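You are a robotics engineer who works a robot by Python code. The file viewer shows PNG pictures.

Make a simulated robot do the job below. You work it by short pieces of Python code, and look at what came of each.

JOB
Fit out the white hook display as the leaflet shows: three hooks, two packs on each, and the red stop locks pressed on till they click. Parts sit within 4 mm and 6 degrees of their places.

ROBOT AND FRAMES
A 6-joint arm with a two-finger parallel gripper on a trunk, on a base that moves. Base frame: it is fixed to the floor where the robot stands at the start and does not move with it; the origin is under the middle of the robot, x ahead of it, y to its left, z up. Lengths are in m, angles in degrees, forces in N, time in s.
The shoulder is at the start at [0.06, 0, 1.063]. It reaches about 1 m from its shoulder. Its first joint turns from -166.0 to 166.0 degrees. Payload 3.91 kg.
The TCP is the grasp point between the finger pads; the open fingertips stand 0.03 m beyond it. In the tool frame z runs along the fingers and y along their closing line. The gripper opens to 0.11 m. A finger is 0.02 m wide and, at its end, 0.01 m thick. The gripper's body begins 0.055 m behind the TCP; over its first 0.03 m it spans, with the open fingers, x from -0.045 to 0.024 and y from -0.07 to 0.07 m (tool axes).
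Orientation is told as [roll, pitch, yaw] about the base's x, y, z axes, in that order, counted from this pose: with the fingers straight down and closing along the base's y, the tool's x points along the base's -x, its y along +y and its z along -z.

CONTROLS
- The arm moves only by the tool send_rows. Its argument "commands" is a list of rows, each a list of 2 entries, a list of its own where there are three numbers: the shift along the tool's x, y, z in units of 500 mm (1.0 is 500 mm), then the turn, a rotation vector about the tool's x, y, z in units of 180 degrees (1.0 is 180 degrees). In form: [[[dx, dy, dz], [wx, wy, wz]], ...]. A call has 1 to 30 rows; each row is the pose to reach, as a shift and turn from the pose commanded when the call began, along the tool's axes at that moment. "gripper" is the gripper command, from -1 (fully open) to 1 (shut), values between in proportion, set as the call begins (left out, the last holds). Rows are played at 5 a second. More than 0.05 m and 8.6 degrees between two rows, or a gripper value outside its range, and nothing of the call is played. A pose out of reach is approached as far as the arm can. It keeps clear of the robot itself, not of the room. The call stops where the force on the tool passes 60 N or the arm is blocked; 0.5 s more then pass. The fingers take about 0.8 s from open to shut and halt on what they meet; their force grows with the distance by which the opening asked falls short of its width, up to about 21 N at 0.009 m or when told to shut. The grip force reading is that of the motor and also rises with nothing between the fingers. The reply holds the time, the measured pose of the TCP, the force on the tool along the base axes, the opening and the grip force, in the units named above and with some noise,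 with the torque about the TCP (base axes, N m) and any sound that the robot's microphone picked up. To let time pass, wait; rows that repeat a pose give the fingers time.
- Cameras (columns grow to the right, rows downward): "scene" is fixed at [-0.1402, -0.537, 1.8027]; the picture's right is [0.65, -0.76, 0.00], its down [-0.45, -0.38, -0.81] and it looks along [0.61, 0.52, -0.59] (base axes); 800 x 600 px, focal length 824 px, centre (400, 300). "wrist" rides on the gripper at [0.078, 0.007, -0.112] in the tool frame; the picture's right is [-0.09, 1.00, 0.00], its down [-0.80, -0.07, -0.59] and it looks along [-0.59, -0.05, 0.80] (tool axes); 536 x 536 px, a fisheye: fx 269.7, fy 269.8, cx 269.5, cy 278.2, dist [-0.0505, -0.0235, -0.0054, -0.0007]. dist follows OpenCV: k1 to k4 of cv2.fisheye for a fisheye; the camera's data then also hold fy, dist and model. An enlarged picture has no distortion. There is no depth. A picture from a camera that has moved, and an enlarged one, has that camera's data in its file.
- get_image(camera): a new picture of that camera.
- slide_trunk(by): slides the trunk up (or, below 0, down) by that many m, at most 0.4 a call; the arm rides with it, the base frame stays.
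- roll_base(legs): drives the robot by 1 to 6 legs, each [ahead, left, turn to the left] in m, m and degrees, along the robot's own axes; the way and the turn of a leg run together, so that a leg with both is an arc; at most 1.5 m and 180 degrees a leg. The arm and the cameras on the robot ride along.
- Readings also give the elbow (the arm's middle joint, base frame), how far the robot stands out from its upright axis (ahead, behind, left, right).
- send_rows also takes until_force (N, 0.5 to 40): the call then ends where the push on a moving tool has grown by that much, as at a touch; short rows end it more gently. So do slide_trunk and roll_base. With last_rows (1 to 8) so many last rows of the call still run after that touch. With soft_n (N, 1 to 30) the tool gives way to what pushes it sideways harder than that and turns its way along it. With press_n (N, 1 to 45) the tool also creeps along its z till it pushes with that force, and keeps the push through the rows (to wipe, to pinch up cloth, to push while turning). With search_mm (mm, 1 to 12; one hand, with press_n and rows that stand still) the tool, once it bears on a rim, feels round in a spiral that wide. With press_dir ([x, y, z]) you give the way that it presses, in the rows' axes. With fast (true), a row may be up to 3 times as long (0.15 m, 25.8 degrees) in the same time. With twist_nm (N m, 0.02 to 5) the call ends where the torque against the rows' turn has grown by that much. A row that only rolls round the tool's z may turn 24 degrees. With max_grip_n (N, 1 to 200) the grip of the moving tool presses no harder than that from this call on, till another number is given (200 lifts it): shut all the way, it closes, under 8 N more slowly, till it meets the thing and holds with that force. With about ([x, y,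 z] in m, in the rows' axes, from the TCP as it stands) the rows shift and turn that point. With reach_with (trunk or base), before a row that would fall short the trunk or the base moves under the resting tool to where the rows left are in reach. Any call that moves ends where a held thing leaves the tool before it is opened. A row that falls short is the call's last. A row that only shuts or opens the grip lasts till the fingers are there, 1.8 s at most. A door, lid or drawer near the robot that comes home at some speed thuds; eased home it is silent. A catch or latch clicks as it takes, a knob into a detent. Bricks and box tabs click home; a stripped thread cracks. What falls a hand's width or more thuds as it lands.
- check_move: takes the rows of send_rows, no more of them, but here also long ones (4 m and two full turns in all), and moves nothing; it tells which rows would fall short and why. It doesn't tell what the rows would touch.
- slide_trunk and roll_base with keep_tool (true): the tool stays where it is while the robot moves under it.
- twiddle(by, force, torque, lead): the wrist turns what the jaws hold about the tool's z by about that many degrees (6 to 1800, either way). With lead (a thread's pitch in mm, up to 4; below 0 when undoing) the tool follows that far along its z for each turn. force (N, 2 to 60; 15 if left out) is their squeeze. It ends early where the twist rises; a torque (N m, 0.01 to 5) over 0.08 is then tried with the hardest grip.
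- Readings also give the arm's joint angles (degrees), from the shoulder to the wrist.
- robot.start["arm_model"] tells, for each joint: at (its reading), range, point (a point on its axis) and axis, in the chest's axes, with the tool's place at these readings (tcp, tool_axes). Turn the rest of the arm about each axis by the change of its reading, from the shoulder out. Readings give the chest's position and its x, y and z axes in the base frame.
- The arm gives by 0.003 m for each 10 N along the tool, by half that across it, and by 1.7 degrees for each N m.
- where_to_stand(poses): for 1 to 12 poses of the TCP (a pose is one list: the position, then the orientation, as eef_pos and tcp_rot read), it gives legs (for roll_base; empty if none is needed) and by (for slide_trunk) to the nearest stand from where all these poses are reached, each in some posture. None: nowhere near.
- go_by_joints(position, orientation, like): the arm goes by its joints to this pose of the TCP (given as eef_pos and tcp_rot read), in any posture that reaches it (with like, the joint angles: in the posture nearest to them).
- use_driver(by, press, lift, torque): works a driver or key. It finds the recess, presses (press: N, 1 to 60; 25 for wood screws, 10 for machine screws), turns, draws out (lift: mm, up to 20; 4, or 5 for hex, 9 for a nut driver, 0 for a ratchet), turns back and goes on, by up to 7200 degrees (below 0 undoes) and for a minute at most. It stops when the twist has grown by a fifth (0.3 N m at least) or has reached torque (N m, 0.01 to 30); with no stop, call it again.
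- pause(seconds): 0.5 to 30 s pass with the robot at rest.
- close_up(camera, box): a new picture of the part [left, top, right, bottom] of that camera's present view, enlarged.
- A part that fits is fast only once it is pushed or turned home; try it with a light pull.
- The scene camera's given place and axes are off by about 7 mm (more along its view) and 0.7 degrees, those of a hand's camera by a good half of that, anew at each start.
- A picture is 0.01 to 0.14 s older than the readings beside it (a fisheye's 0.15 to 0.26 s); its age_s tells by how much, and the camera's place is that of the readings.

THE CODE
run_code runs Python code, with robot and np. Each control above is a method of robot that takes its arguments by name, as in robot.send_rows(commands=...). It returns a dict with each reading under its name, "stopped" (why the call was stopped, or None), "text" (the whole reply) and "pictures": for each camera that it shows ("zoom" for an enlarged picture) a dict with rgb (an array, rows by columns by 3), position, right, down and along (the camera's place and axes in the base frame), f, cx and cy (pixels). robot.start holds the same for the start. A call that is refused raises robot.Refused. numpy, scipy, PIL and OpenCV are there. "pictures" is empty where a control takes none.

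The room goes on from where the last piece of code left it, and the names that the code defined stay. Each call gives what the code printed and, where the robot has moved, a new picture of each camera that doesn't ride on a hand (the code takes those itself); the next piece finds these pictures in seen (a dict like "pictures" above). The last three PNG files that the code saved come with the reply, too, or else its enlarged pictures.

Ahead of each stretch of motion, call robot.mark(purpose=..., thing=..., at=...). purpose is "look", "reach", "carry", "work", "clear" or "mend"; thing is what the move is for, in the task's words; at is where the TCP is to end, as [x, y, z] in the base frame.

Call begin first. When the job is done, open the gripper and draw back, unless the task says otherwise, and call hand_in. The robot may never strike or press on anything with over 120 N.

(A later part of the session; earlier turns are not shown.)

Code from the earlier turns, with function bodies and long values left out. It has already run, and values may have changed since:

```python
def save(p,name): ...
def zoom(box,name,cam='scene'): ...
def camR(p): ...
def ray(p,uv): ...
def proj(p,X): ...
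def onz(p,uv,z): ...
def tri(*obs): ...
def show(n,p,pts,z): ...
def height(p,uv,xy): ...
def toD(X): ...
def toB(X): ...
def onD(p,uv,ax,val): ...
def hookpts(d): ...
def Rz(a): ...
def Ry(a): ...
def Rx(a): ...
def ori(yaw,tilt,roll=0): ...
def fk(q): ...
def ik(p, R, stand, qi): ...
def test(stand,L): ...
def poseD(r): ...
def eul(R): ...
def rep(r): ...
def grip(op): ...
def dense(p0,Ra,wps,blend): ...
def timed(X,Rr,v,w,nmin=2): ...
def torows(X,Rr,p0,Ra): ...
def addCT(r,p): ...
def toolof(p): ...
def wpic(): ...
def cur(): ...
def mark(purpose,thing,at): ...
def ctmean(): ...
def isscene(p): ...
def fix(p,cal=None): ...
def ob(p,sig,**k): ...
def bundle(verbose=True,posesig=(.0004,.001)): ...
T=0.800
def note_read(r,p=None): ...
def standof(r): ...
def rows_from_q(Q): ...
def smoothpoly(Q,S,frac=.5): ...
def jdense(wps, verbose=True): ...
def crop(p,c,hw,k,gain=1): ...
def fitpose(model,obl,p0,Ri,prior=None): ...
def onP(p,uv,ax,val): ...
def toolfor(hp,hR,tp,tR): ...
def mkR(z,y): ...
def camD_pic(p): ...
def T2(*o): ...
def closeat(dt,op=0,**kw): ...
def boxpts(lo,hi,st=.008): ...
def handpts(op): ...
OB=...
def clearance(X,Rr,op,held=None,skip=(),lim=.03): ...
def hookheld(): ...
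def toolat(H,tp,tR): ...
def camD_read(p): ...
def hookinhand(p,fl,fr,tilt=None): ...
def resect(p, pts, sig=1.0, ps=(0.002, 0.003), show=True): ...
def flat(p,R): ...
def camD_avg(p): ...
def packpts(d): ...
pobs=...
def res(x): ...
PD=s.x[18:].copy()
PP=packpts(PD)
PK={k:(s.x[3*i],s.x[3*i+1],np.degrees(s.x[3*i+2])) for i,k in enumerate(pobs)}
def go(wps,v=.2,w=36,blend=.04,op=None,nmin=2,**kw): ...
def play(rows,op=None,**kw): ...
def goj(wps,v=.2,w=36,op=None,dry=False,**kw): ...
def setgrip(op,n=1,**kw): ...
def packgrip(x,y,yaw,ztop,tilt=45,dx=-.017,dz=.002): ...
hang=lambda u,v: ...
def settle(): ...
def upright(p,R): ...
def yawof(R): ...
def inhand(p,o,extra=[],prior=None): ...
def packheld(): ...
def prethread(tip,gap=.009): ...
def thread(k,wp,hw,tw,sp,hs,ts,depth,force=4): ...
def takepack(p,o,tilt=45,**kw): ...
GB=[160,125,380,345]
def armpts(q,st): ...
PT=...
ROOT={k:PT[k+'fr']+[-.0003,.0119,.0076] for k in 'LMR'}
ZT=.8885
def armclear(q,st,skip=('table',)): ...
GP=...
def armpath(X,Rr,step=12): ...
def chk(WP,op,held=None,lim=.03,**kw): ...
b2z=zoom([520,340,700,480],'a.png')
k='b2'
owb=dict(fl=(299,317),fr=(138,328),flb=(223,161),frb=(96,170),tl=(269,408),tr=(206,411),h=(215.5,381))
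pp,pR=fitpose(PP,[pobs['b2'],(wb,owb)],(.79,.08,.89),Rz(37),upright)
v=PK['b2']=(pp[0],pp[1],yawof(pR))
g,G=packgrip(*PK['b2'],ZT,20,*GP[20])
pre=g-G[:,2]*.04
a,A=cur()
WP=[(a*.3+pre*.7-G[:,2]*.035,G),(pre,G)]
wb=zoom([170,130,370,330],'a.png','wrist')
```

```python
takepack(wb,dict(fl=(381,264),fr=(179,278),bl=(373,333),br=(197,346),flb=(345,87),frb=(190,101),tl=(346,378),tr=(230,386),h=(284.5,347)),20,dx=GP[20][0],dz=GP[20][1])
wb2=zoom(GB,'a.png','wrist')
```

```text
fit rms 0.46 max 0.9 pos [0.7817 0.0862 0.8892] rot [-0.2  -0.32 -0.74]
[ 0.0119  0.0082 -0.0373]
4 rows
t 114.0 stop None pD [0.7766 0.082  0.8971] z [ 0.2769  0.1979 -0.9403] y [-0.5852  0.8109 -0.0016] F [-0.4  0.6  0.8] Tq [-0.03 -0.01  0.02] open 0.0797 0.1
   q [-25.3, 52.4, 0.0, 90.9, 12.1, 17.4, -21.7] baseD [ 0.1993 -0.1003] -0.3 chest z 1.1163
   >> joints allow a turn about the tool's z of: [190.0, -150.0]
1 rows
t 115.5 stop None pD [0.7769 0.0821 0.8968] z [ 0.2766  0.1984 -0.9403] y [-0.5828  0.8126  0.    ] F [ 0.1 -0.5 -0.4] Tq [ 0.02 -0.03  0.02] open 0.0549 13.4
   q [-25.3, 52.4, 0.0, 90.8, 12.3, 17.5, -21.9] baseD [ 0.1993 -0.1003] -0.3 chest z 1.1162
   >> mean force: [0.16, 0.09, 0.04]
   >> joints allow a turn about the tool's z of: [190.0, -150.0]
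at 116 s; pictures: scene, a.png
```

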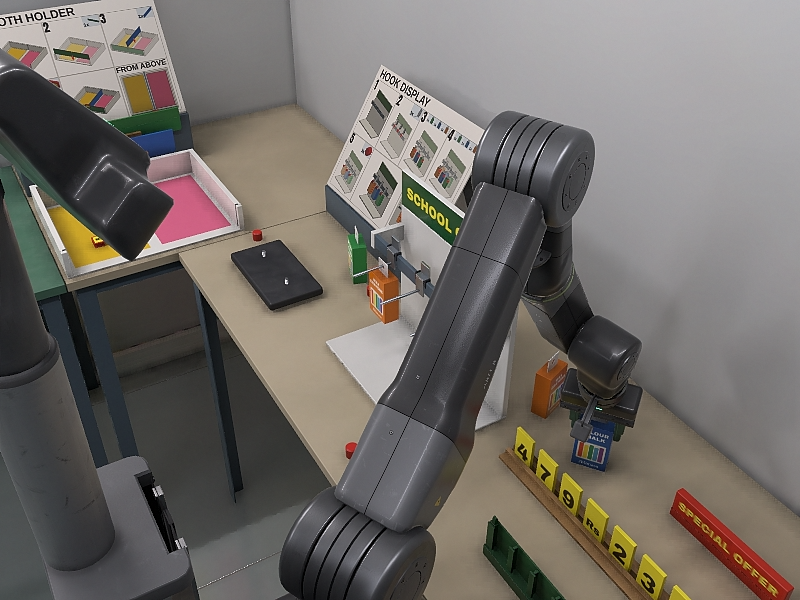

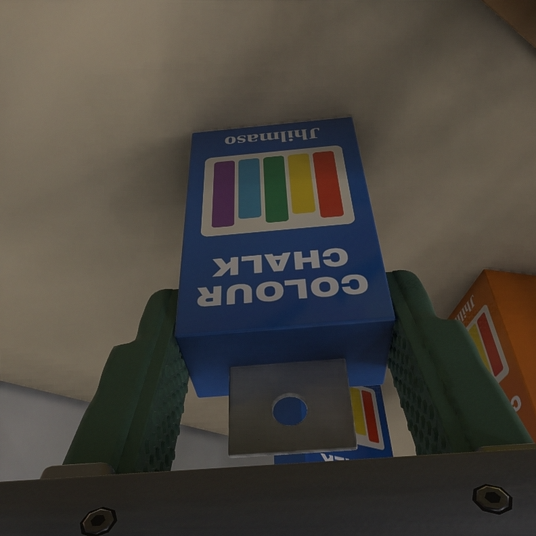

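```python
def inhand(p,o,tilt=45,prior=upright):
    a,A=toolof(p);pp,pR=fitpose(PP,[(p,o)],a,A@ori(0,tilt).T,prior);H=(A.T@(pp-a),A.T@pR);print('hole in tool',H[0]+H[1]@PP['hc']);return H
HT=inhand(wb2,dict(fl=(396,319),fr=(175,335),bl=(383,384),br=(198,397),flb=(352,117),frb=(192,133),tl=(357,446),tr=(229,455),h=(290,409)),20)
OB.pop('b2');OB.pop('b2t')
a,A=cur();tg=prethread(PT['tipM'],.007)
WP=[(a+[0,0,.125],A,.04),((.515,.14,1.01),Rz(8)@tg[1],.08),(tg[0]+[-.05,0,0],tg[1],.035),tg]
chk(WP,.055,packheld(),lim=.04)
X,Rr=timed(*dense(a,A,WP,.04),.19,36);print(len(X),robot.check_move(commands=torows(X,Rr,a,A))['text'])
```

```text
fit rms 0.47 max 1.1 pos [0.7829 0.0871 0.8885] rot [ 0.15 -0.08  0.14]
hole in tool [-0.01   -0.     -0.0045]
clearances mm {'fing-prongM': (24, 1.0), 'held-table': (0, 0.0), 'held-prongM': (4, 1.0), 'held-prongR': (37, 0.66), 'held-cards': (37, 0.41)}
arm min ((83, 'panel'), 0.0, np.float64(0.0)) ikerr 0.0 min|j6| 17.0 qmin [-76.  27.   0.  82. -46.  17. -21.] qmax [-26.  53.   0. 125.  11.  46.  98.]
20 every row is in reach
at 116 s; pictures: scene
```

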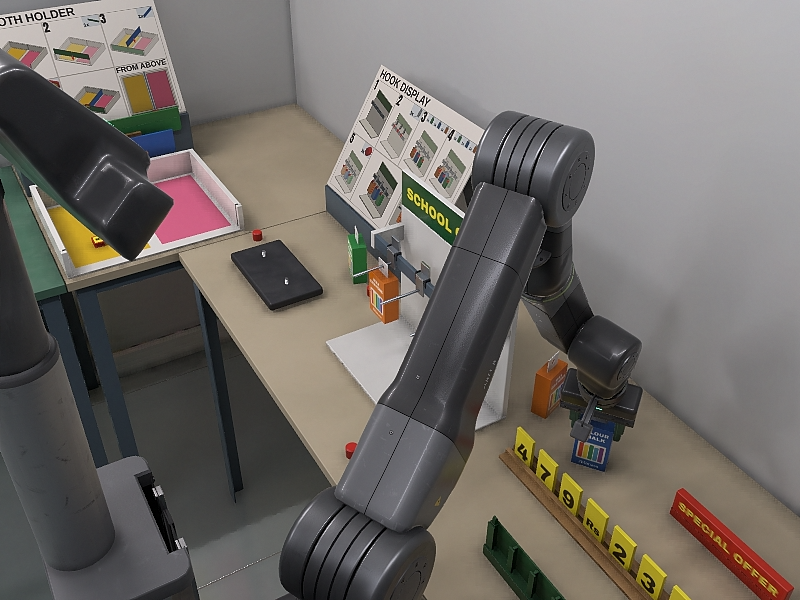

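```python
tg=(tg[0]+[0,0,.002],tg[1]);WP[-1]=tg
mark('carry','blue pack',tg[0]+[.066,0,-.003])
r=go(WP,v=.18);settle();print(cur())
HB2=[235,255,325,345]
wt=zoom(HB2,'a.png','wrist');st_=zoom([325,255,465,360],'b.png');wt_=zoom([110,120,450,340],'c.png','wrist')
```

```text
21 rows
t 120.8 stop None pD [0.5533 0.4023 0.9874] z [ 0.342   0.0026 -0.9397] y [-0.0032  1.      0.0016] F [-0.4 -0.3 -0.6] Tq [-0.03 -0.04  0.  ] open 0.0548 12.8
   q [-72.5, 48.6, 0.0, 83.2, -27.4, 45.0, 91.1] baseD [ 0.1993 -0.1003] -0.3 chest z 1.1147
   >> joints allow a turn about the tool's z of: [80.0, -260.0]
(array([0.5537, 0.4021, 0.9874]), array([[-0.9398, -0.0023,  0.3416],
       [-0.0021,  1.    ,  0.001 ],
       [-0.3416,  0.0002, -0.9399]]))
at 121 s; pictures: scene, a.png, b.png, c.png
```

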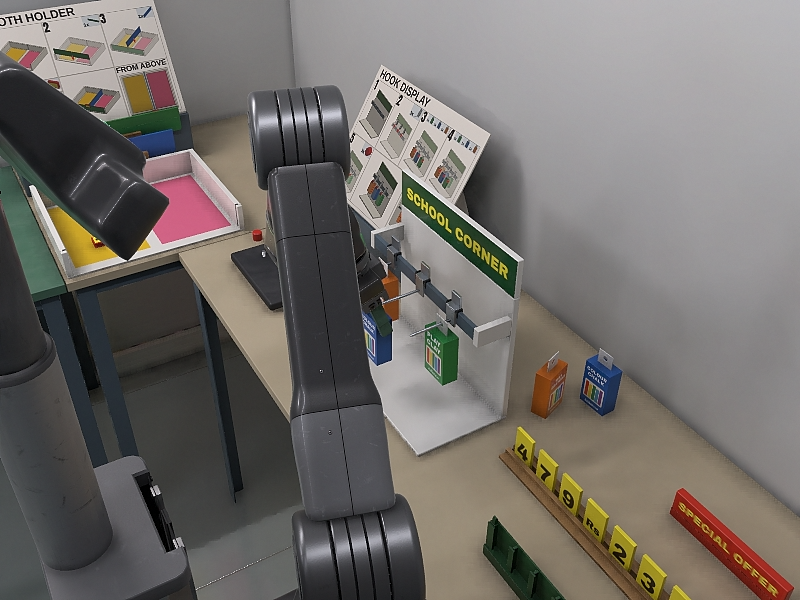

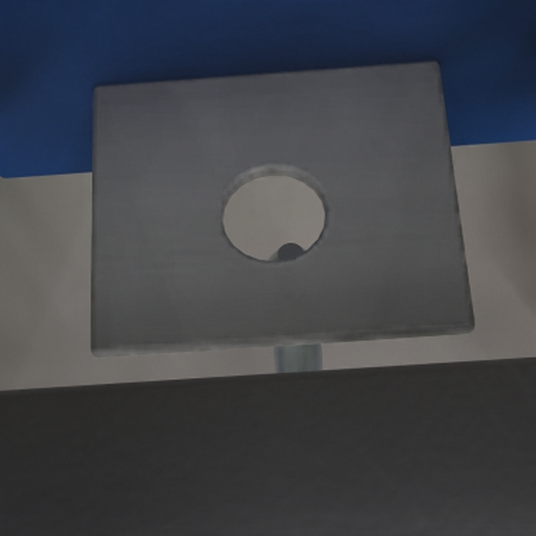

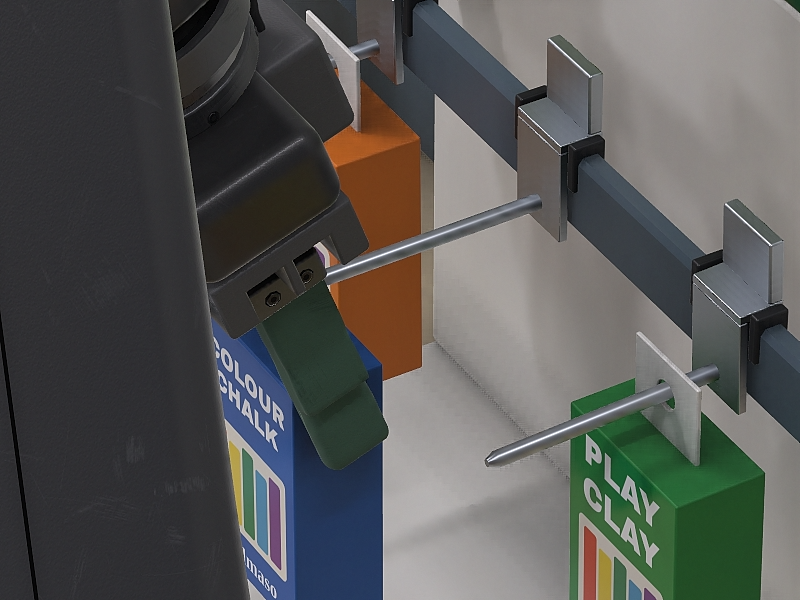

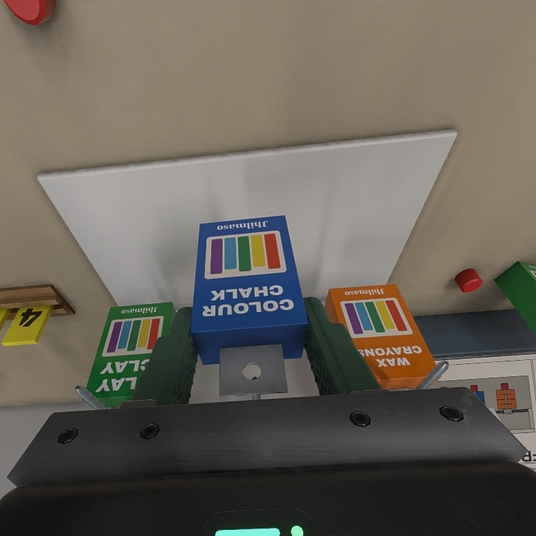

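```python
def wzoom(X,hw=45,name=None):
    uv=proj(fix(wpic()),X)[0];return zoom([float(max(0,uv[0]-hw)),float(max(0,uv[1]-hw)),float(min(536,uv[0]+hw)),float(min(536,uv[1]+hw))],name,'wrist')
def tipviews(keys,name):
    ps=[wzoom(PT['tip'+k],25) for k in keys];ims=[]
    for k,p in zip(keys,ps):
        print(k,'pred',proj(fix(p),PT['tip'+k])[0].round(1),p['f']);ims.append(np.clip(255*(p['rgb']/255.)**.7,0,255).astype(np.uint8))
    save(np.hstack(ims),name);return ps
tl_,tr_=tipviews('LR','a.png');print(proj(fix(wt),PT['tipM']))
```

```text
L pred [235.6 261.9] 1641.4
R pred [295.5 253.5] 1910.7
[[284.5154 254.0256]]
at 121 s; pictures: a.png
```

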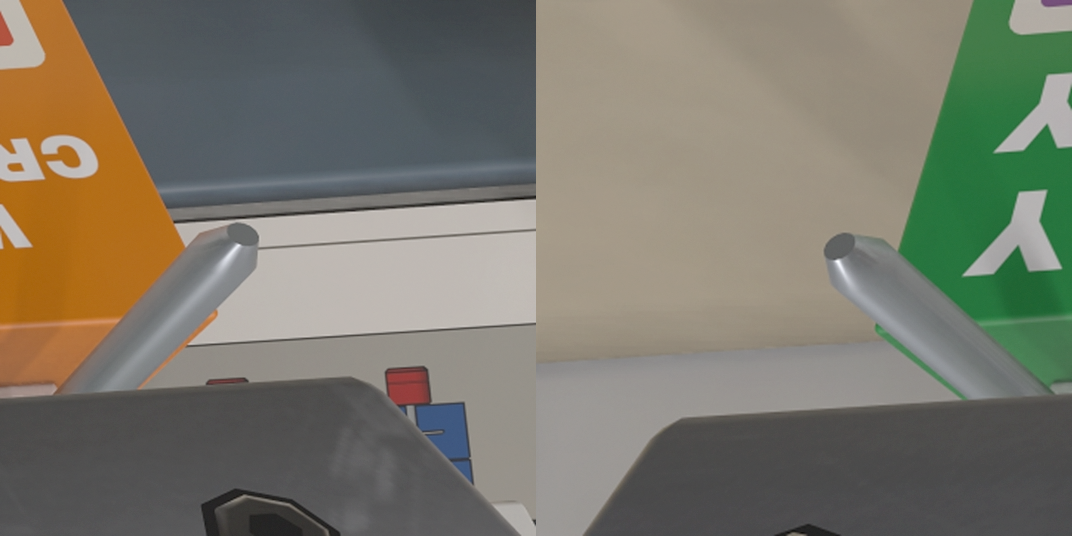

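```python
tL=onP(tl_,(243,235),0,PT['tipL'][0]);tR=onP(tr_,(303,247),0,PT['tipR'][0]);tM=onP(wt,(290,254),0,PT['tipM'][0]);print(tL,tM,tR,T2((tr_,(303,247)),(st_,(487,461))))
a,A=cur();h=a+A@(HT[0]+HT[1]@PP['hc']);print(h,onP(wt,(274.5,213),0,h[0]-.0007))
def thread2(k,h,t,depth,force=4,drop=.0017):
    ax=ROOT[k]-PT['tip'+k];ax/=ax[0];a,A=cur();d=t-h;print('d',d,'ax',ax)
    assert abs(d[1])<.006 and abs(d[2])<.008 and d[0]>.003
    p1=a+d-ax*min(.004,d[0]);L=.075-depth;p2=a+d+ax*(L-.004);p3=a+d+ax*L+[0,0,-drop]
    return go([(p1,A),(p2,A),(p3,A)],v=.025,blend=.002,until_force=force)
r=thread2('M',h,tM,.0162);settle();print(cur())
wt2=zoom([205,215,355,365],'a.png','wrist');st2=zoom([350,245,490,350],'b.png')
```

```text
[0.5712 0.4994 0.992 ] [0.5711 0.4032 0.994 ] [0.571  0.3083 0.9924] (array([0.5714, 0.3082, 0.9924]), [0.17, 0.17])
[0.5615 0.4021 0.995 ] [0.5608 0.4021 0.9955]
d [ 0.0095  0.0011 -0.001 ] ax [1.     0.0003 0.013 ]
16 rows
t 124.8 stop None pD [0.6225 0.4043 0.9862] z [ 0.342   0.0026 -0.9397] y [-0.0032  1.      0.0016] F [-0.5 -0.3 -1.7] Tq [0.02 0.01 0.01] open 0.0548 12.7
   q [-66.1, 51.9, 0.0, 76.1, -25.5, 46.3, 82.5] baseD [ 0.1993 -0.1003] -0.3 chest z 1.1147
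   >> joints allow a turn about the tool's z of: [90.0, -250.0]
(array([0.6229, 0.4034, 0.9864]), array([[-0.9401, -0.0017,  0.3409],
       [-0.0014,  1.    ,  0.001 ],
       [-0.3409,  0.0004, -0.9401]]))
at 125 s; pictures: scene, a.png, b.png
```

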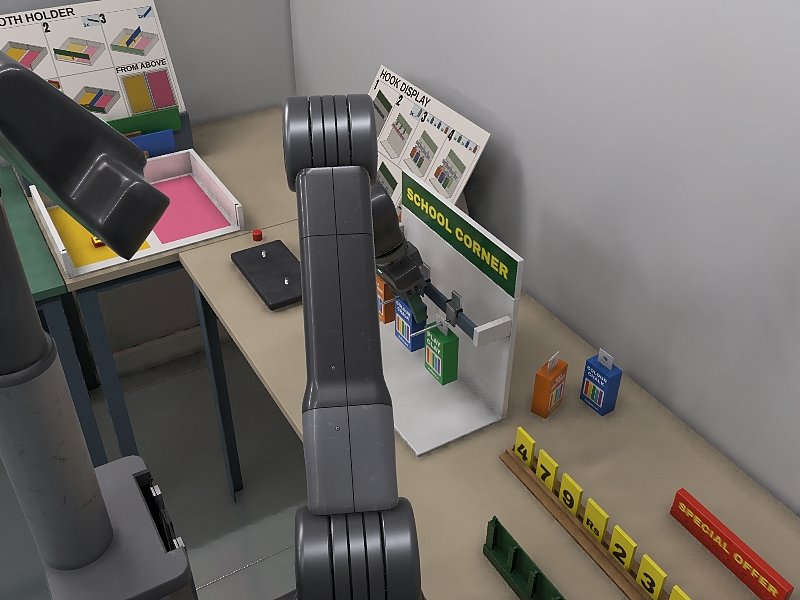

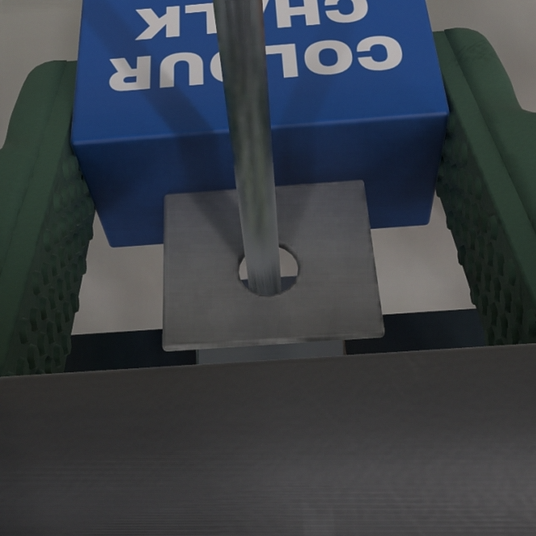

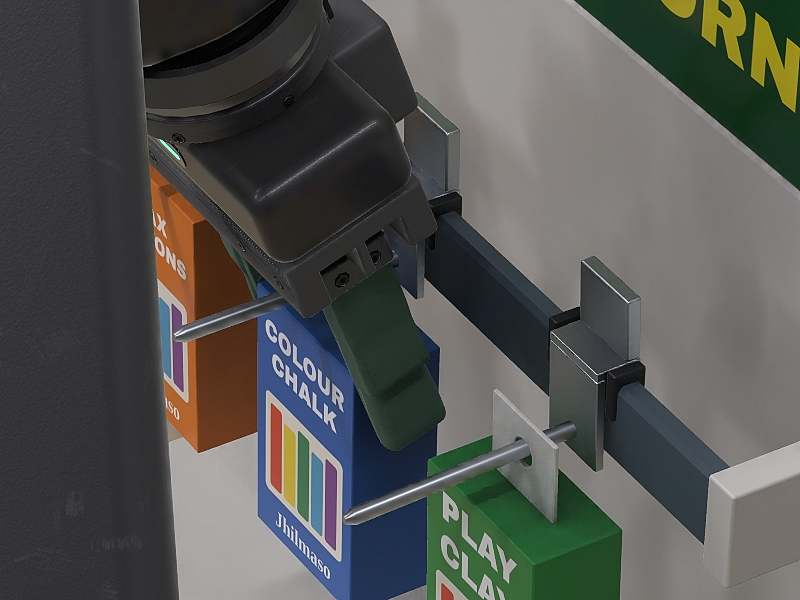

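```python
mark('clear','blue pack',cur()[0])
r=setgrip(.074);settle()
OB['pM1']=((.63,.403,.94),(.015,.028,.066),0)
PT['tipL']=np.array([.5712,.4987,.9921]);PT['tipR']=np.array([.5712,.3079,.9924]);PT['tipM']=np.array([.5712,.4027,.9923])
GP[27]=(-.010,.0055)
g,G=packgrip(*PK['o2'],ZT,27,*GP[27]);pre=g-G[:,2]*.05;a,A=cur()
WP=[((.50,.403,1.015),A,.04),((.56,.12,1.02),ori(35,16),.08),(pre-G[:,2]*.06+[0,-.04,0],ori(105,26),.05),(pre,G)]
chk(WP,.074,lim=.04);chk(WP+[(g,G)],.074,lim=.02)
X,Rr=timed(*dense(a,A,WP,.04),.2,36);print(len(X),robot.check_move(commands=torows(X,Rr,a,A))['text'])
```

```text
1 rows
t 126.1 stop None pD [0.6227 0.4039 0.9869] z [ 0.342   0.0009 -0.9397] y [-0.0026  1.      0.    ] F [ 0.3 -0.4  0.5] Tq [ 0.01  0.01 -0.03] open 0.0739 0.0
   q [-66.1, 52.0, 0.0, 76.1, -25.5, 46.3, 82.5] baseD [ 0.1993 -0.1003] -0.3 chest z 1.1148
   >> mean force: [-0.29, 0.08, 0.08]
   >> joints allow a turn about the tool's z of: [90.0, -250.0]
clearances mm {'fing-rail': (10, 0.0), 'fing-prongL': (38, 0.0), 'fing-hookL': (30, 0.0), 'fing-o2': (24, 1.0), 'fing-b1': (21, 1.0), 'fing-b1t': (18, 0.99), 'fing-o2t': (23, 1.0), 'fing-prongM': (34, 0.0), 'fing-hookM': (26, 0.0), 'fing-prongR': (30, 0.31), 'fing-hookR': (30, 0.0), 'fing-pR1': (13, 0.04), 'fing-pL1': (13, 0.0), 'fing-pM1': (9, 0.0), 'body-rail': (31, 0.0), 'body-prongL': (40, 0.0), 'body-hookL': (22, 0.0), 'body-prongM': (34, 0.0), 'body-hookM': (16, 0.0), 'body-hookR': (23, 0.0), 'body-pR1': (34, 0.0), 'body-pL1': (34, 0.0), 'body-pM1': (34, 0.0)}
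arm min ((54, 'hookM'), 0.0, np.float64(0.0)) ikerr 0.0 min|j6| 22.0 qmin [ -77.   26.    0.   60.  -29.   22. -101.] qmax [-20.  60.   0. 117.  31.  63.  94.]
clearances mm {'fing-rail': (10, 0.0), 'fing-o2': (9, 0.89), 'fing-b1': (12, 0.97), 'fing-b1t': (17, 0.81), 'fing-pR1': (13, 0.04), 'fing-pL1': (13, 0.0), 'fing-pM1': (9, 0.0), 'body-b1t': (16, 1.0), 'body-hookM': (16, 0.0)}
arm min ((49, 'panel'), 1.0, np.float64(0.0)) ikerr 0.0 min|j6| 22.0 qmin [ -77.   26.    0.   60.  -29.   22. -102.] qmax [-20.  64.   0. 117.  32.  63.  94.]
24 every row is in reach
at 127 s; pictures: scene
```

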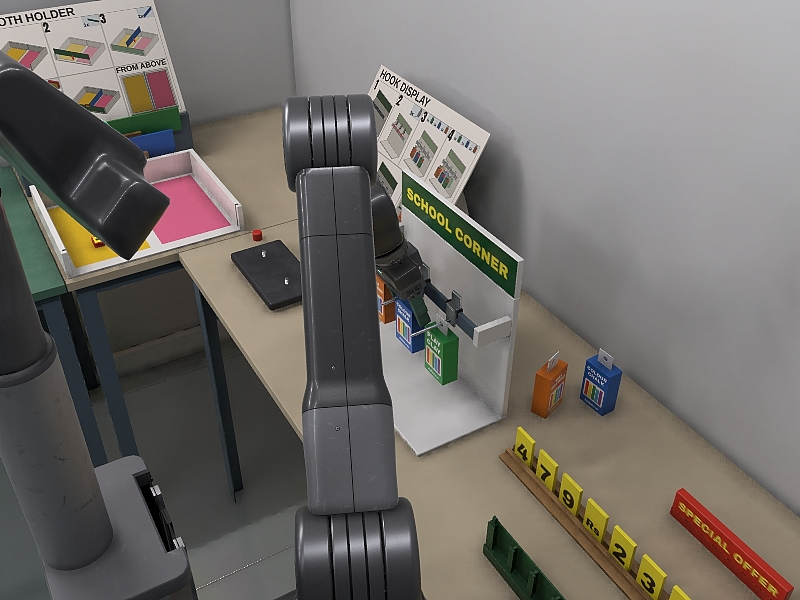

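```python
mark('reach','orange pack',g)
r=go(WP,v=.19);settle();print(cur())
wo=zoom([170,130,370,330],'a.png','wrist');so=zoom([470,280,680,440],'b.png');sp=zoom([335,245,505,395],'c.png')
```

```text
25 rows
t 132.1 stop None pD [0.8141 0.1899 0.938 ] z [-0.1576  0.4291 -0.8894] y [-0.9397 -0.3419  0.0016] F [ 0.4 -0.3  0.1] Tq [0.02 0.02 0.03] open 0.0739 0.1
   q [-24.8, 59.8, 0.0, 60.3, 31.1, 61.7, -101.1] baseD [ 0.1993 -0.1003] -0.3 chest z 1.1141
   >> joints allow a turn about the tool's z of: [270.0, -70.0]
(array([0.8138, 0.1899, 0.9376]), array([[ 0.3045, -0.9395, -0.1571],
       [-0.8366, -0.3427,  0.4275],
       [-0.4554,  0.0013, -0.8903]]))
at 133 s; pictures: scene, a.png, b.png, c.png
```

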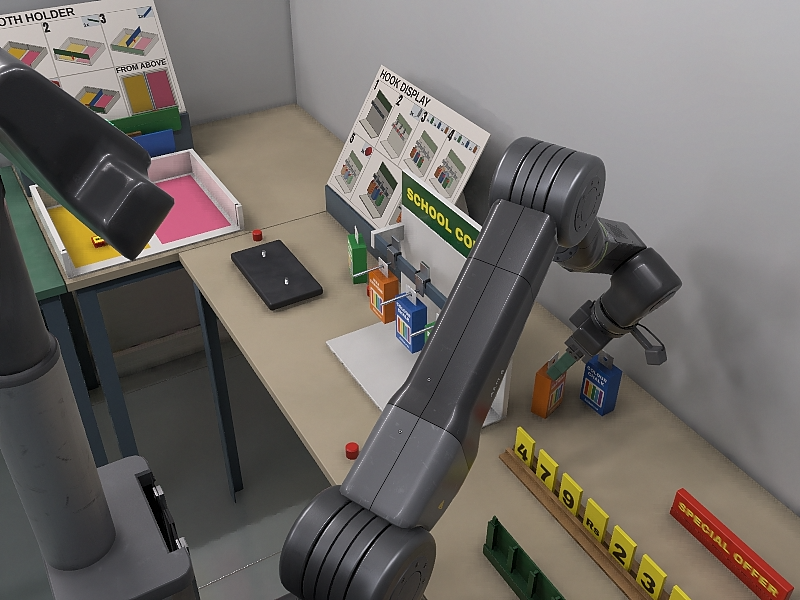

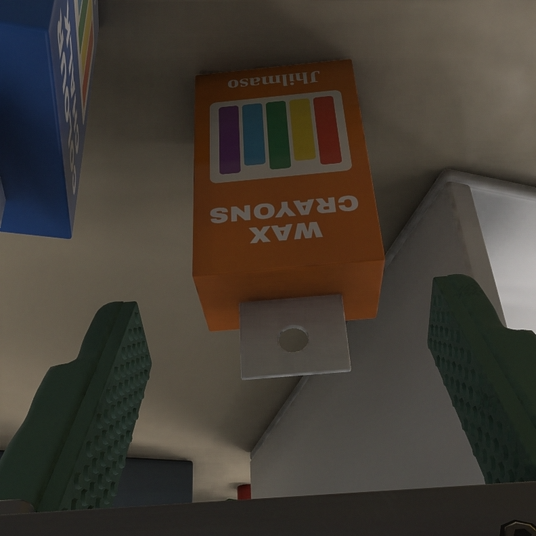

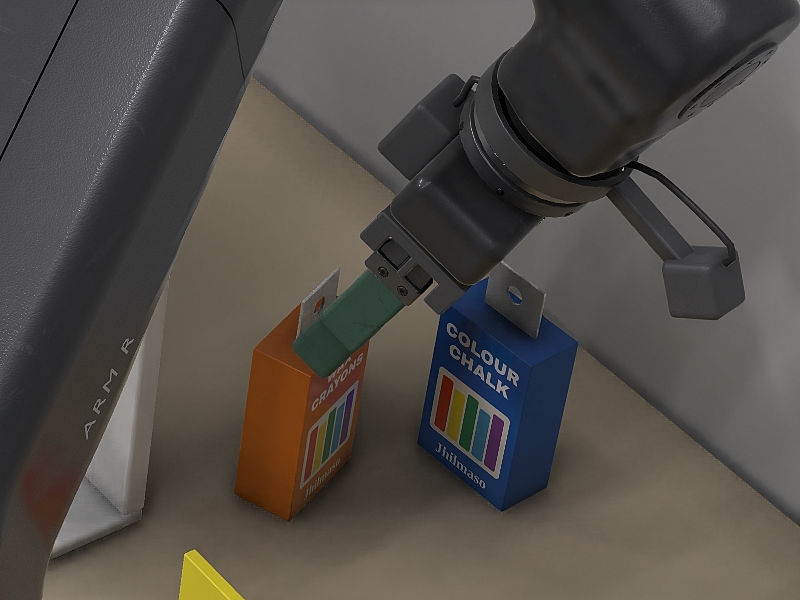

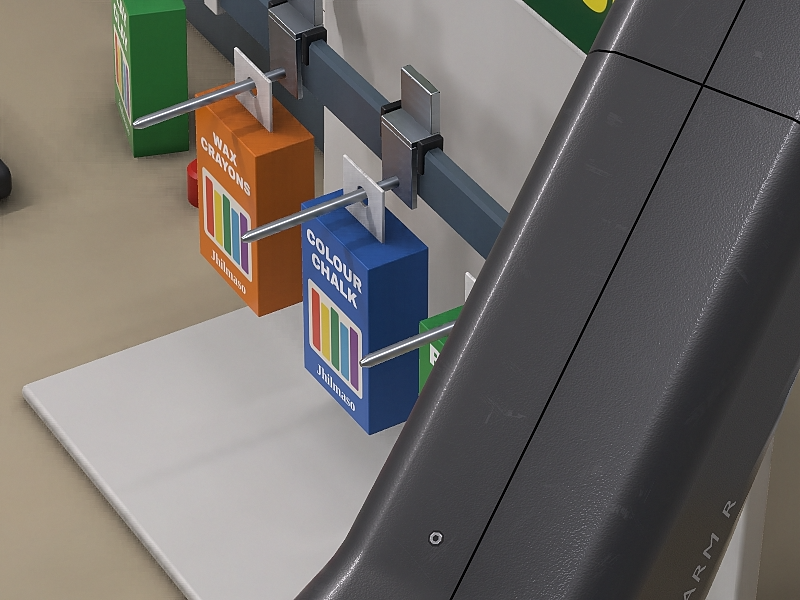

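```python
def hangfit(k,obl):
    def pr(p,R):
        h=p+R@PP['hc'];ax=ROOT[k]-PT['tip'+k];c=PT['tip'+k]+ax*(h[0]-PT['tip'+k][0])/ax[0]
        return [(h[1]-c[1])*2e3,(h[2]-c[2]+.0022)*2e3]
    pp,pR=fitpose(PP,obl,(.62,ROOT[k][1],.977),np.eye(3),pr);h=pp+pR@PP['hc'];c=pp+pR@[0,0,-PD[2]/2]
    print(k,'hole depth mm',round((ROOT[k][0]-h[0])*1000,1),'centre depth',round((ROOT[k][0]-c[0])*1000,1),'dv',round((c[1]-ROOT[k][1])*1000,1),'hole',h);return pp,pR
hangfit('L',[(sp,dict(fr=(254,159),br=(315,138),frb=(258,317),flb=(199,246),tl=(235,47),tr=(271,82),trb=(269,133)))])
hangfit('M',[(sp,dict(fr=(367,272),br=(429,248),frb=(368,435),flb=(303,363),tl=(345,154),tr=(384,191),trb=(381,244)))])
takepack(wo,dict(fl=(385,259),fr=(192,275),bl=(376,318),br=(208,331),flb=(351,59),frb=(195,75),tl=(350,370),tr=(242,378),h=(293,338.5)),27,dx=GP[27][0],dz=GP[27][1])
wo2=zoom(GB,'a.png','wrist')
```

```text
fit rms 1.04 max 2.4 pos [0.6309 0.4988 0.9768] rot [ 1.82 -1.32 -0.57]
L hole depth mm 15.2 centre depth 13.8 dv 2.0 hole [0.6305 0.4983 0.992 ]
fit rms 0.8 max 1.6 pos [0.6304 0.4031 0.9774] rot [ 0.19 -0.86 -0.26]
M hole depth mm 15.8 centre depth 14.9 dv 0.5 hole [0.6301 0.4031 0.9926]
fit rms 0.39 max 1.0 pos [0.8009 0.2206 0.8887] rot [-0.05 -0.11  0.03]
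[-0.0095  0.0213 -0.0433]
4 rows
t 133.6 stop None pD [0.8045 0.2127 0.8954] z [-0.1576  0.4291 -0.8894] y [-0.9397 -0.3419  0.0016] F [-0.4  0.3 -0.3] Tq [ 0.01  0.   -0.01] open 0.0739 0.0
   q [-26.9, 63.6, 0.0, 60.4, 32.6, 57.4, -101.8] baseD [ 0.1993 -0.1003] -0.3 chest z 1.1141
   >> joints allow a turn about the tool's z of: [270.0, -70.0]
1 rows
t 134.8 stop None pD [0.8044 0.2132 0.8955] z [-0.1544  0.4236 -0.8926] y [-0.9385 -0.3454 -0.0016] F [ 0.9 -0.7 -0.5] Tq [-0.04  0.03 -0.03] open 0.0552 13.9
   q [-27.1, 63.5, 0.0, 60.6, 32.3, 56.9, -101.7] baseD [ 0.1993 -0.1003] -0.3 chest z 1.114
   >> mean force: [0.09, 0.23, 0.16]
   >> joints allow a turn about the tool's z of: [270.0, -70.0]
at 135 s; pictures: scene, a.png
```

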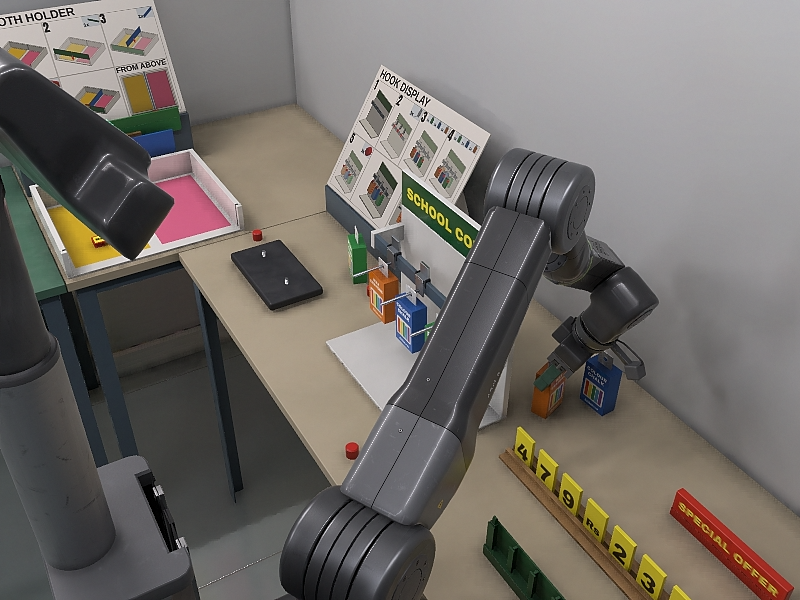

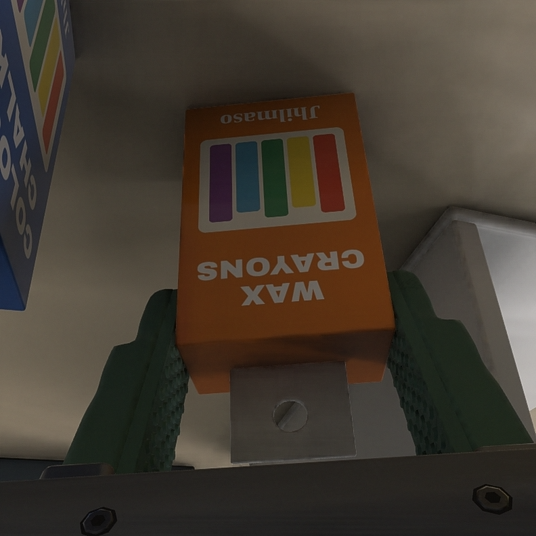

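```python
HT=inhand(wo2,dict(fl=(396,328),fr=(176,344),bl=(382,380),br=(199,393),flb=(353,93),frb=(186,110),tl=(356,455),tr=(231,462),h=(290.5,415)),27)
OB.pop('o2');OB.pop('o2t')
a,A=cur();tg=prethread(PT['tipL']+[0,0,.0015],.007)
WP=[(a+[-.005,-.035,.07],A,.03),((.76,.10,1.02),Rz(-15)@A,.05),((.515,.13,1.02),Rz(25)@tg[1],.08),(tg[0]+[-.05,0,0],tg[1],.035),tg]
chk(WP,.055,packheld(),lim=.04)
X,Rr=timed(*dense(a,A,WP,.04),.19,36);print(len(X),robot.check_move(commands=torows(X,Rr,a,A)[:30])['text'])
```

```text
fit rms 0.69 max 2.1 pos [0.7994 0.2224 0.8884] rot [0.16 0.25 0.41]
hole in tool [-0.0128 -0.0001 -0.0034]
clearances mm {'fing-panel': (38, 0.0), 'fing-prongL': (24, 1.0), 'fing-b1': (19, 0.0), 'fing-b1t': (28, 0.0), 'fing-prongR': (33, 0.71), 'fing-pL1': (38, 1.0), 'body-b1t': (17, 0.0), 'held-table': (0, 0.0), 'held-prongL': (4, 1.0), 'held-b1': (36, 0.02), 'held-prongM': (36, 0.76), 'held-prongR': (30, 0.71), 'held-pL1': (36, 1.0)}
arm min ((47, 'panel'), 0.0, np.float64(0.0)) ikerr 0.025 min|j6| 1.0 qmin [ -81.   24.    0.   61. -139.    1. -102.] qmax [-20.  64.   0. 133.  34.  61. 139.]
27 would fall short: row 13, 14, 15, 16, 17, 18, 19, 20 (row 13: the arm can't take that pose from this posture; short by 0.006 m and 2.0 degrees; another posture of the arm reaches the last pose; with reach_with the robot looks for a place from which the rows are in reach)
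at 135 s; pictures: scene
```

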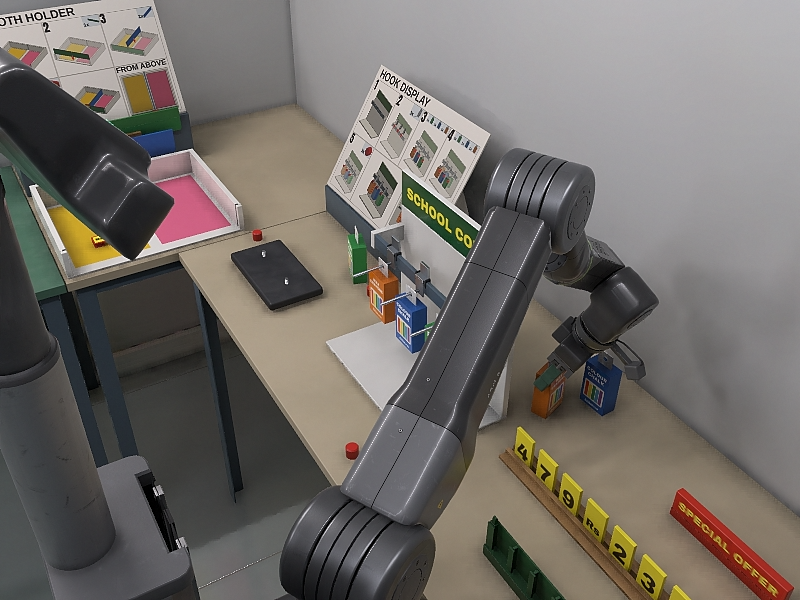

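```python
WP=[(a+[-.005,-.035,.07],A,.03),((.76,.10,1.025),ori(92,20),.05),((.515,.14,1.03),ori(22,13),.08),(tg[0]+[-.055,0,0],tg[1],.035),tg]
chk(WP,.055,packheld(),lim=.035)
mark('carry','orange pack',tg[0]+[.035,0,-.003])
r=go(WP,v=.19);settle();print(cur())
wt=zoom(HB2,'a.png','wrist');st_=zoom([325,235,465,340],'b.png');tm_,=tipviews('M','c.png');print(proj(fix(wt),PT['tipL']))
```

```text
clearances mm {'fing-prongL': (24, 1.0), 'fing-b1': (19, 0.0), 'fing-b1t': (28, 0.0), 'body-b1t': (17, 0.0), 'held-table': (0, 0.0), 'held-prongL': (4, 1.0), 'held-prongR': (34, 0.7)}
arm min ((47, 'panel'), 0.0, np.float64(0.0)) ikerr 0.0 min|j6| 27.0 qmin [ -81.   23.    0.   61.  -33.   27. -102.] qmax [-23.  64.   0. 118.  32.  61. 101.]
28 rows
t 141.5 stop None pD [0.5542 0.4986 0.9887] z [ 0.4446 -0.0012 -0.8957] y [0.0026 1.     0.    ] F [ 0.4  0.6 -0.1] Tq [0.01 0.03 0.03] open 0.0548 13.5
   q [-76.7, 57.9, 0.0, 66.0, -32.3, 54.1, 95.4] baseD [ 0.1993 -0.1003] -0.3 chest z 1.1143
   >> joints allow a turn about the tool's z of: [70.0, -260.0]
(array([0.5537, 0.4977, 0.988 ]), array([[-0.8963,  0.0031,  0.4435],
       [ 0.0021,  1.    , -0.0027],
       [-0.4435, -0.0015, -0.8963]]))
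M pred [294.1 254.7] 1936.9
[[287.1173 214.3095]]
at 142 s; pictures: scene, a.png, b.png, c.png
```

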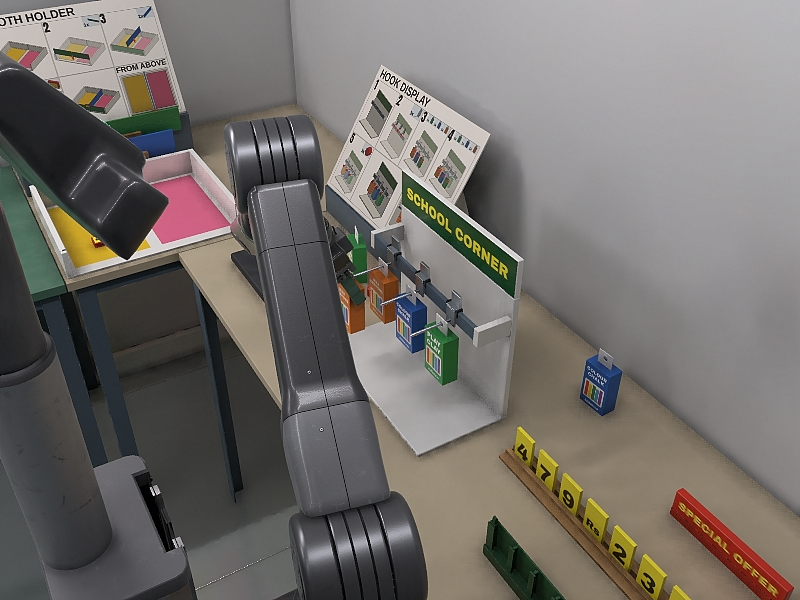

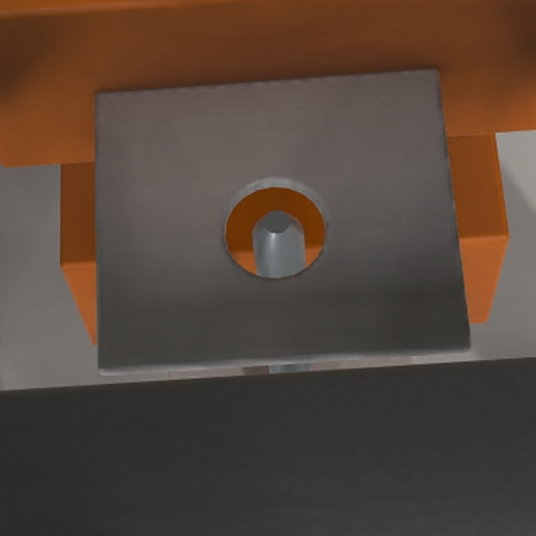

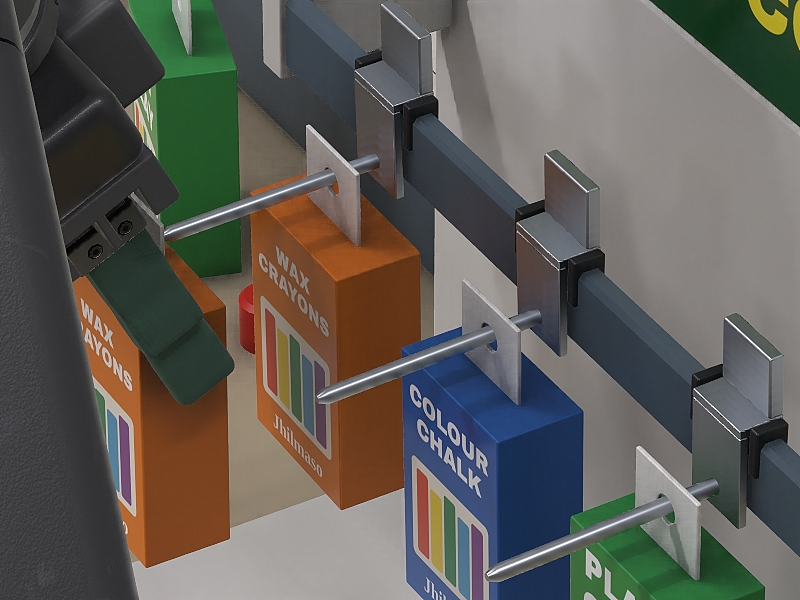

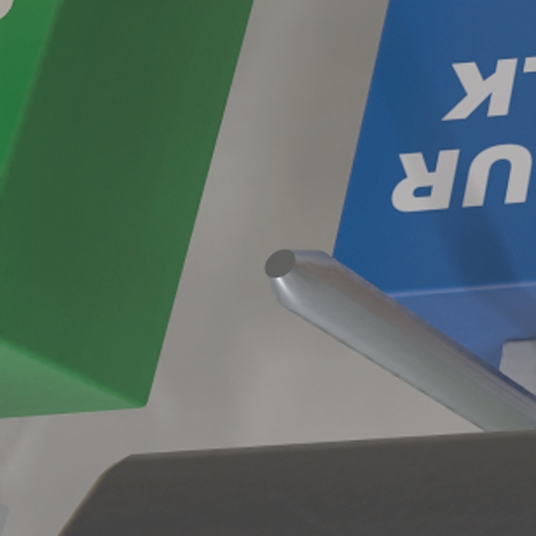

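```python
fx=resect(wt,[(wt,PT['tipL'],(277.5,221)),(tm_,PT['tipM'],(280,263))],sig=2)
hangfit('L',[(st_,dict(fr=(337,281),br=(421,253),frb=(341,510),flb=(257,418),tl=(307,125),tr=(358,174),trb=(356,247))),(wt,dict(fl=(510,235),fr=(60,264),bl=(487,321)))])
a,A=cur();h=a+A@(HT[0]+HT[1]@PP['hc']);h2=onP(wt,(276,228),0,h[0]-.0007);t=onP(wt,(277.5,221),0,PT['tipL'][0]);print(h,h2,t)
print('held corner in scene',proj(fix(st_),a+A@(HT[0]+HT[1]@PP['frb'])),proj(fix(st_),a+A@(HT[0]+HT[1]@PP['br'])),'seen (146,569) (227,306)')
```

```text
resect d [ 0.1  0.9 -0.6] [0.01 0.   0.  ] reading-pic [0.6 0.9 0.8] [ 0.09 -0.07  0.03] res 0.0
fit rms 0.85 max 1.9 pos [0.6303 0.4976 0.9776] rot [ 0.19 -0.71 -0.3 ]
L hole depth mm 15.6 centre depth 14.9 dv -0.4 hole [0.6301 0.4976 0.9928]
[0.5637 0.4976 0.9967] [0.563  0.4977 0.9969] [0.5712 0.4978 0.9927]
held corner in scene [[149.8776 568.2421]] [[229.4492 305.28  ]] seen (146,569) (227,306)
at 142 s; pictures: none, as the robot has not moved
```

```python
r=thread2('L',h2+[.0007,0,0],t,.0463,drop=.002);settle();print(cur())
wt2=zoom([205,215,355,365],'a.png','wrist');st2=zoom([325,235,465,340],'b.png')
```

```text
d [ 0.0075  0.0001 -0.0042] ax [ 1.     -0.0068  0.0332]
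10 rows
t 144.2 stop None pD [0.5892 0.4985 0.9818] z [ 0.4446 -0.0012 -0.8957] y [0.0026 1.     0.    ] F [-0.2 -0.5  1. ] Tq [-0.03 -0.01  0.  ] open 0.0548 13.6
   q [-73.6, 59.6, 0.0, 63.2, -32.0, 53.5, 92.0] baseD [ 0.1993 -0.1003] -0.3 chest z 1.1144
   >> joints allow a turn about the tool's z of: [80.0, -260.0]
(array([0.5898, 0.4977, 0.9816]), array([[-0.896 ,  0.0034,  0.4441],
       [ 0.0025,  1.    , -0.0025],
       [-0.4441, -0.0011, -0.896 ]]))
at 145 s; pictures: scene, a.png, b.png
```

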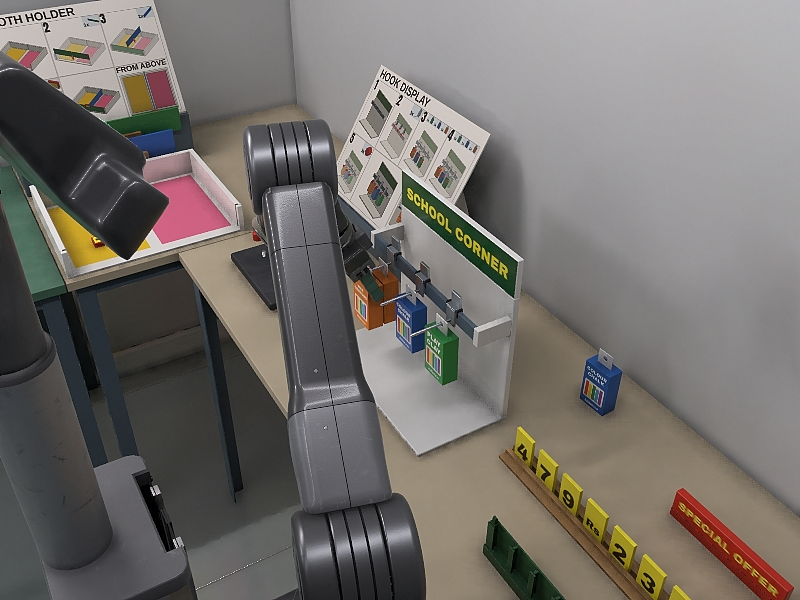

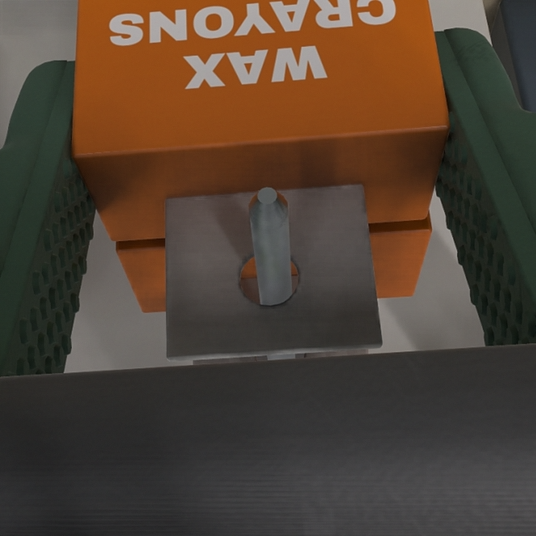

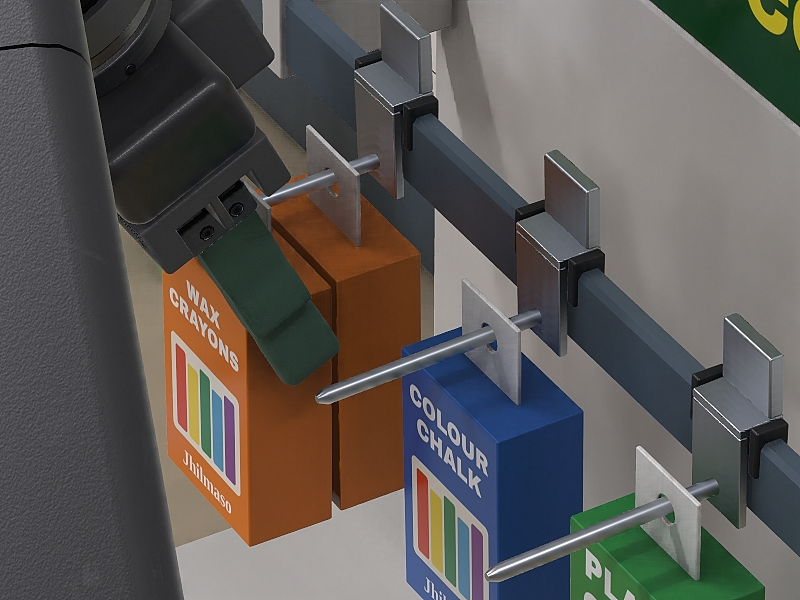

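```python
mark('clear','orange pack',cur()[0])
r=setgrip(.074);settle()
OB['pL2']=((.5995,.498,.94),(.015,.028,.066),0)
g,G=packgrip(*PK['b1'],ZT,0,*GP[0]);pre=g-G[:,2]*.045;a,A=cur()
WP=[((.495,.498,1.01),A,.035),((.53,.14,1.03),ori(3,10),.08),((.84,.09,1.03),G,.05),(pre+[0,0,.05],G,.03),(pre,G)]
chk(WP,.074,lim=.04);chk(WP+[(g,G)],.074,lim=.01)
X,Rr=timed(*dense(a,A,WP,.04),.2,36);print(len(X),robot.check_move(commands=torows(X,Rr,a,A)[:30])['text'])
```

```text
1 rows
t 145.4 stop None pD [0.5907 0.498  0.9814] z [ 0.4446 -0.0012 -0.8957] y [0.0026 1.     0.    ] F [ 0.  -0.3  0.4] Tq [-0.01 -0.03 -0.02] open 0.0741 0.1
   q [-73.6, 59.7, 0.0, 63.2, -32.0, 53.5, 91.9] baseD [ 0.1993 -0.1003] -0.3 chest z 1.1143
   >> mean force: [-0.03, 0.05, 0.44]
   >> joints allow a turn about the tool's z of: [80.0, -260.0]
clearances mm {'fing-prongL': (33, 0.0), 'fing-b1': (23, 1.0), 'fing-b1t': (21, 0.98), 'fing-prongM': (37, 0.0), 'fing-prongR': (34, 0.34), 'fing-pL1': (9, 0.0), 'fing-pM1': (16, 0.0), 'fing-pL2': (8, 0.0), 'body-prongL': (33, 0.0), 'body-prongM': (39, 0.0), 'body-pL2': (31, 0.0)}
arm min ((38, 'panel'), 1.0, np.float64(0.0)) ikerr 0.0 min|j6| 36.0 qmin [-81.  26.   0.  48. -32.  36.  22.] qmax [-26.  66.   0. 113.  -0.  70.  99.]
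clearances mm {'fing-b1': (9, 0.91), 'fing-pL1': (9, 0.0), 'fing-pL2': (8, 0.0)}
arm min ((18, 'panel'), 1.0, np.float64(0.0)) ikerr 0.0 min|j6| 36.0 qmin [-81.  26.   0.  48. -32.  36.  22.] qmax [-26.  70.   0. 113.  -0.  70.  99.]
25 every row is in reach
at 146 s; pictures: scene
```

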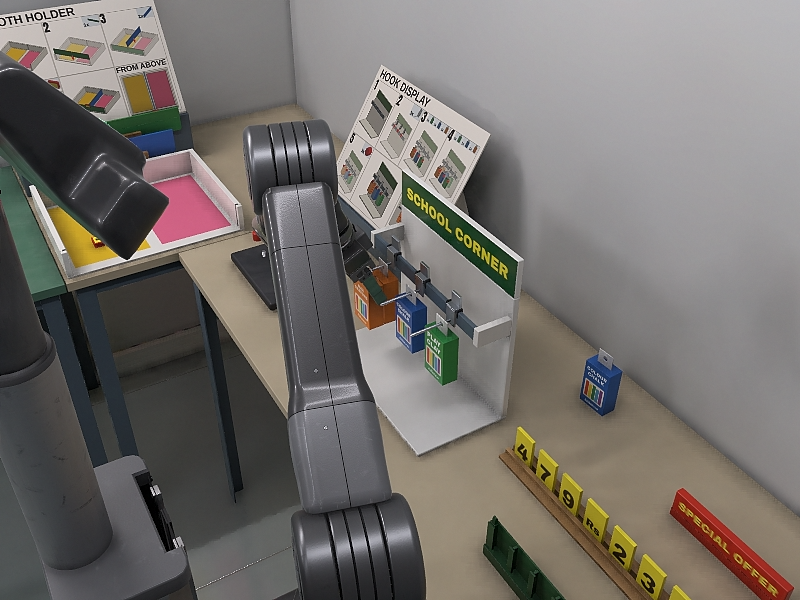

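```python
mark('reach','blue pack',g)
r=go(WP,v=.19);r=settle();print(cur())
wb=zoom([170,110,370,310],'a.png','wrist');so=zoom([440,180,760,420],'b.png');save(wpic(),'c.png');print(armpts(np.array(r['joint angles']),standof(r)))
```

```text
26 rows
t 151.5 stop None pD [0.883  0.1835 0.9421] z [ 0.0072 -0.003  -1.    ] y [-0.0654  0.9979 -0.0035] F [-0.2 -0.6  0.4] Tq [-0.01 -0.   -0.01] open 0.0741 0.0
   q [-30.5, 65.2, 0.0, 49.0, -0.2, 65.5, 26.5] baseD [ 0.1993 -0.1003] -0.3 chest z 1.1139
   >> joints allow a turn about the tool's z of: [140.0, -190.0]
(array([0.8829, 0.1842, 0.9401]), array([[-0.9979, -0.0647,  0.0053],
       [-0.0647,  0.9979, -0.0043],
       [-0.005 , -0.0046, -1.    ]]))
{'sh': array([ 0.2627, -0.1029,  1.114 ]), 'el': array([0.5818, 0.0824, 1.3404]), 'f0': array([0.6552, 0.1252, 1.2478]), 'fe': array([0.8484, 0.2378, 1.1483]), 'wc': array([0.8812, 0.1816, 1.1484]), 'fl': array([0.8816, 0.1818, 1.0784]), 'tcp': array([0.8826, 0.1821, 0.9434]), 'a6': array([-0.5042,  0.8637, -0.0018])}
at 152 s; pictures: scene, a.png, b.png, c.png
```

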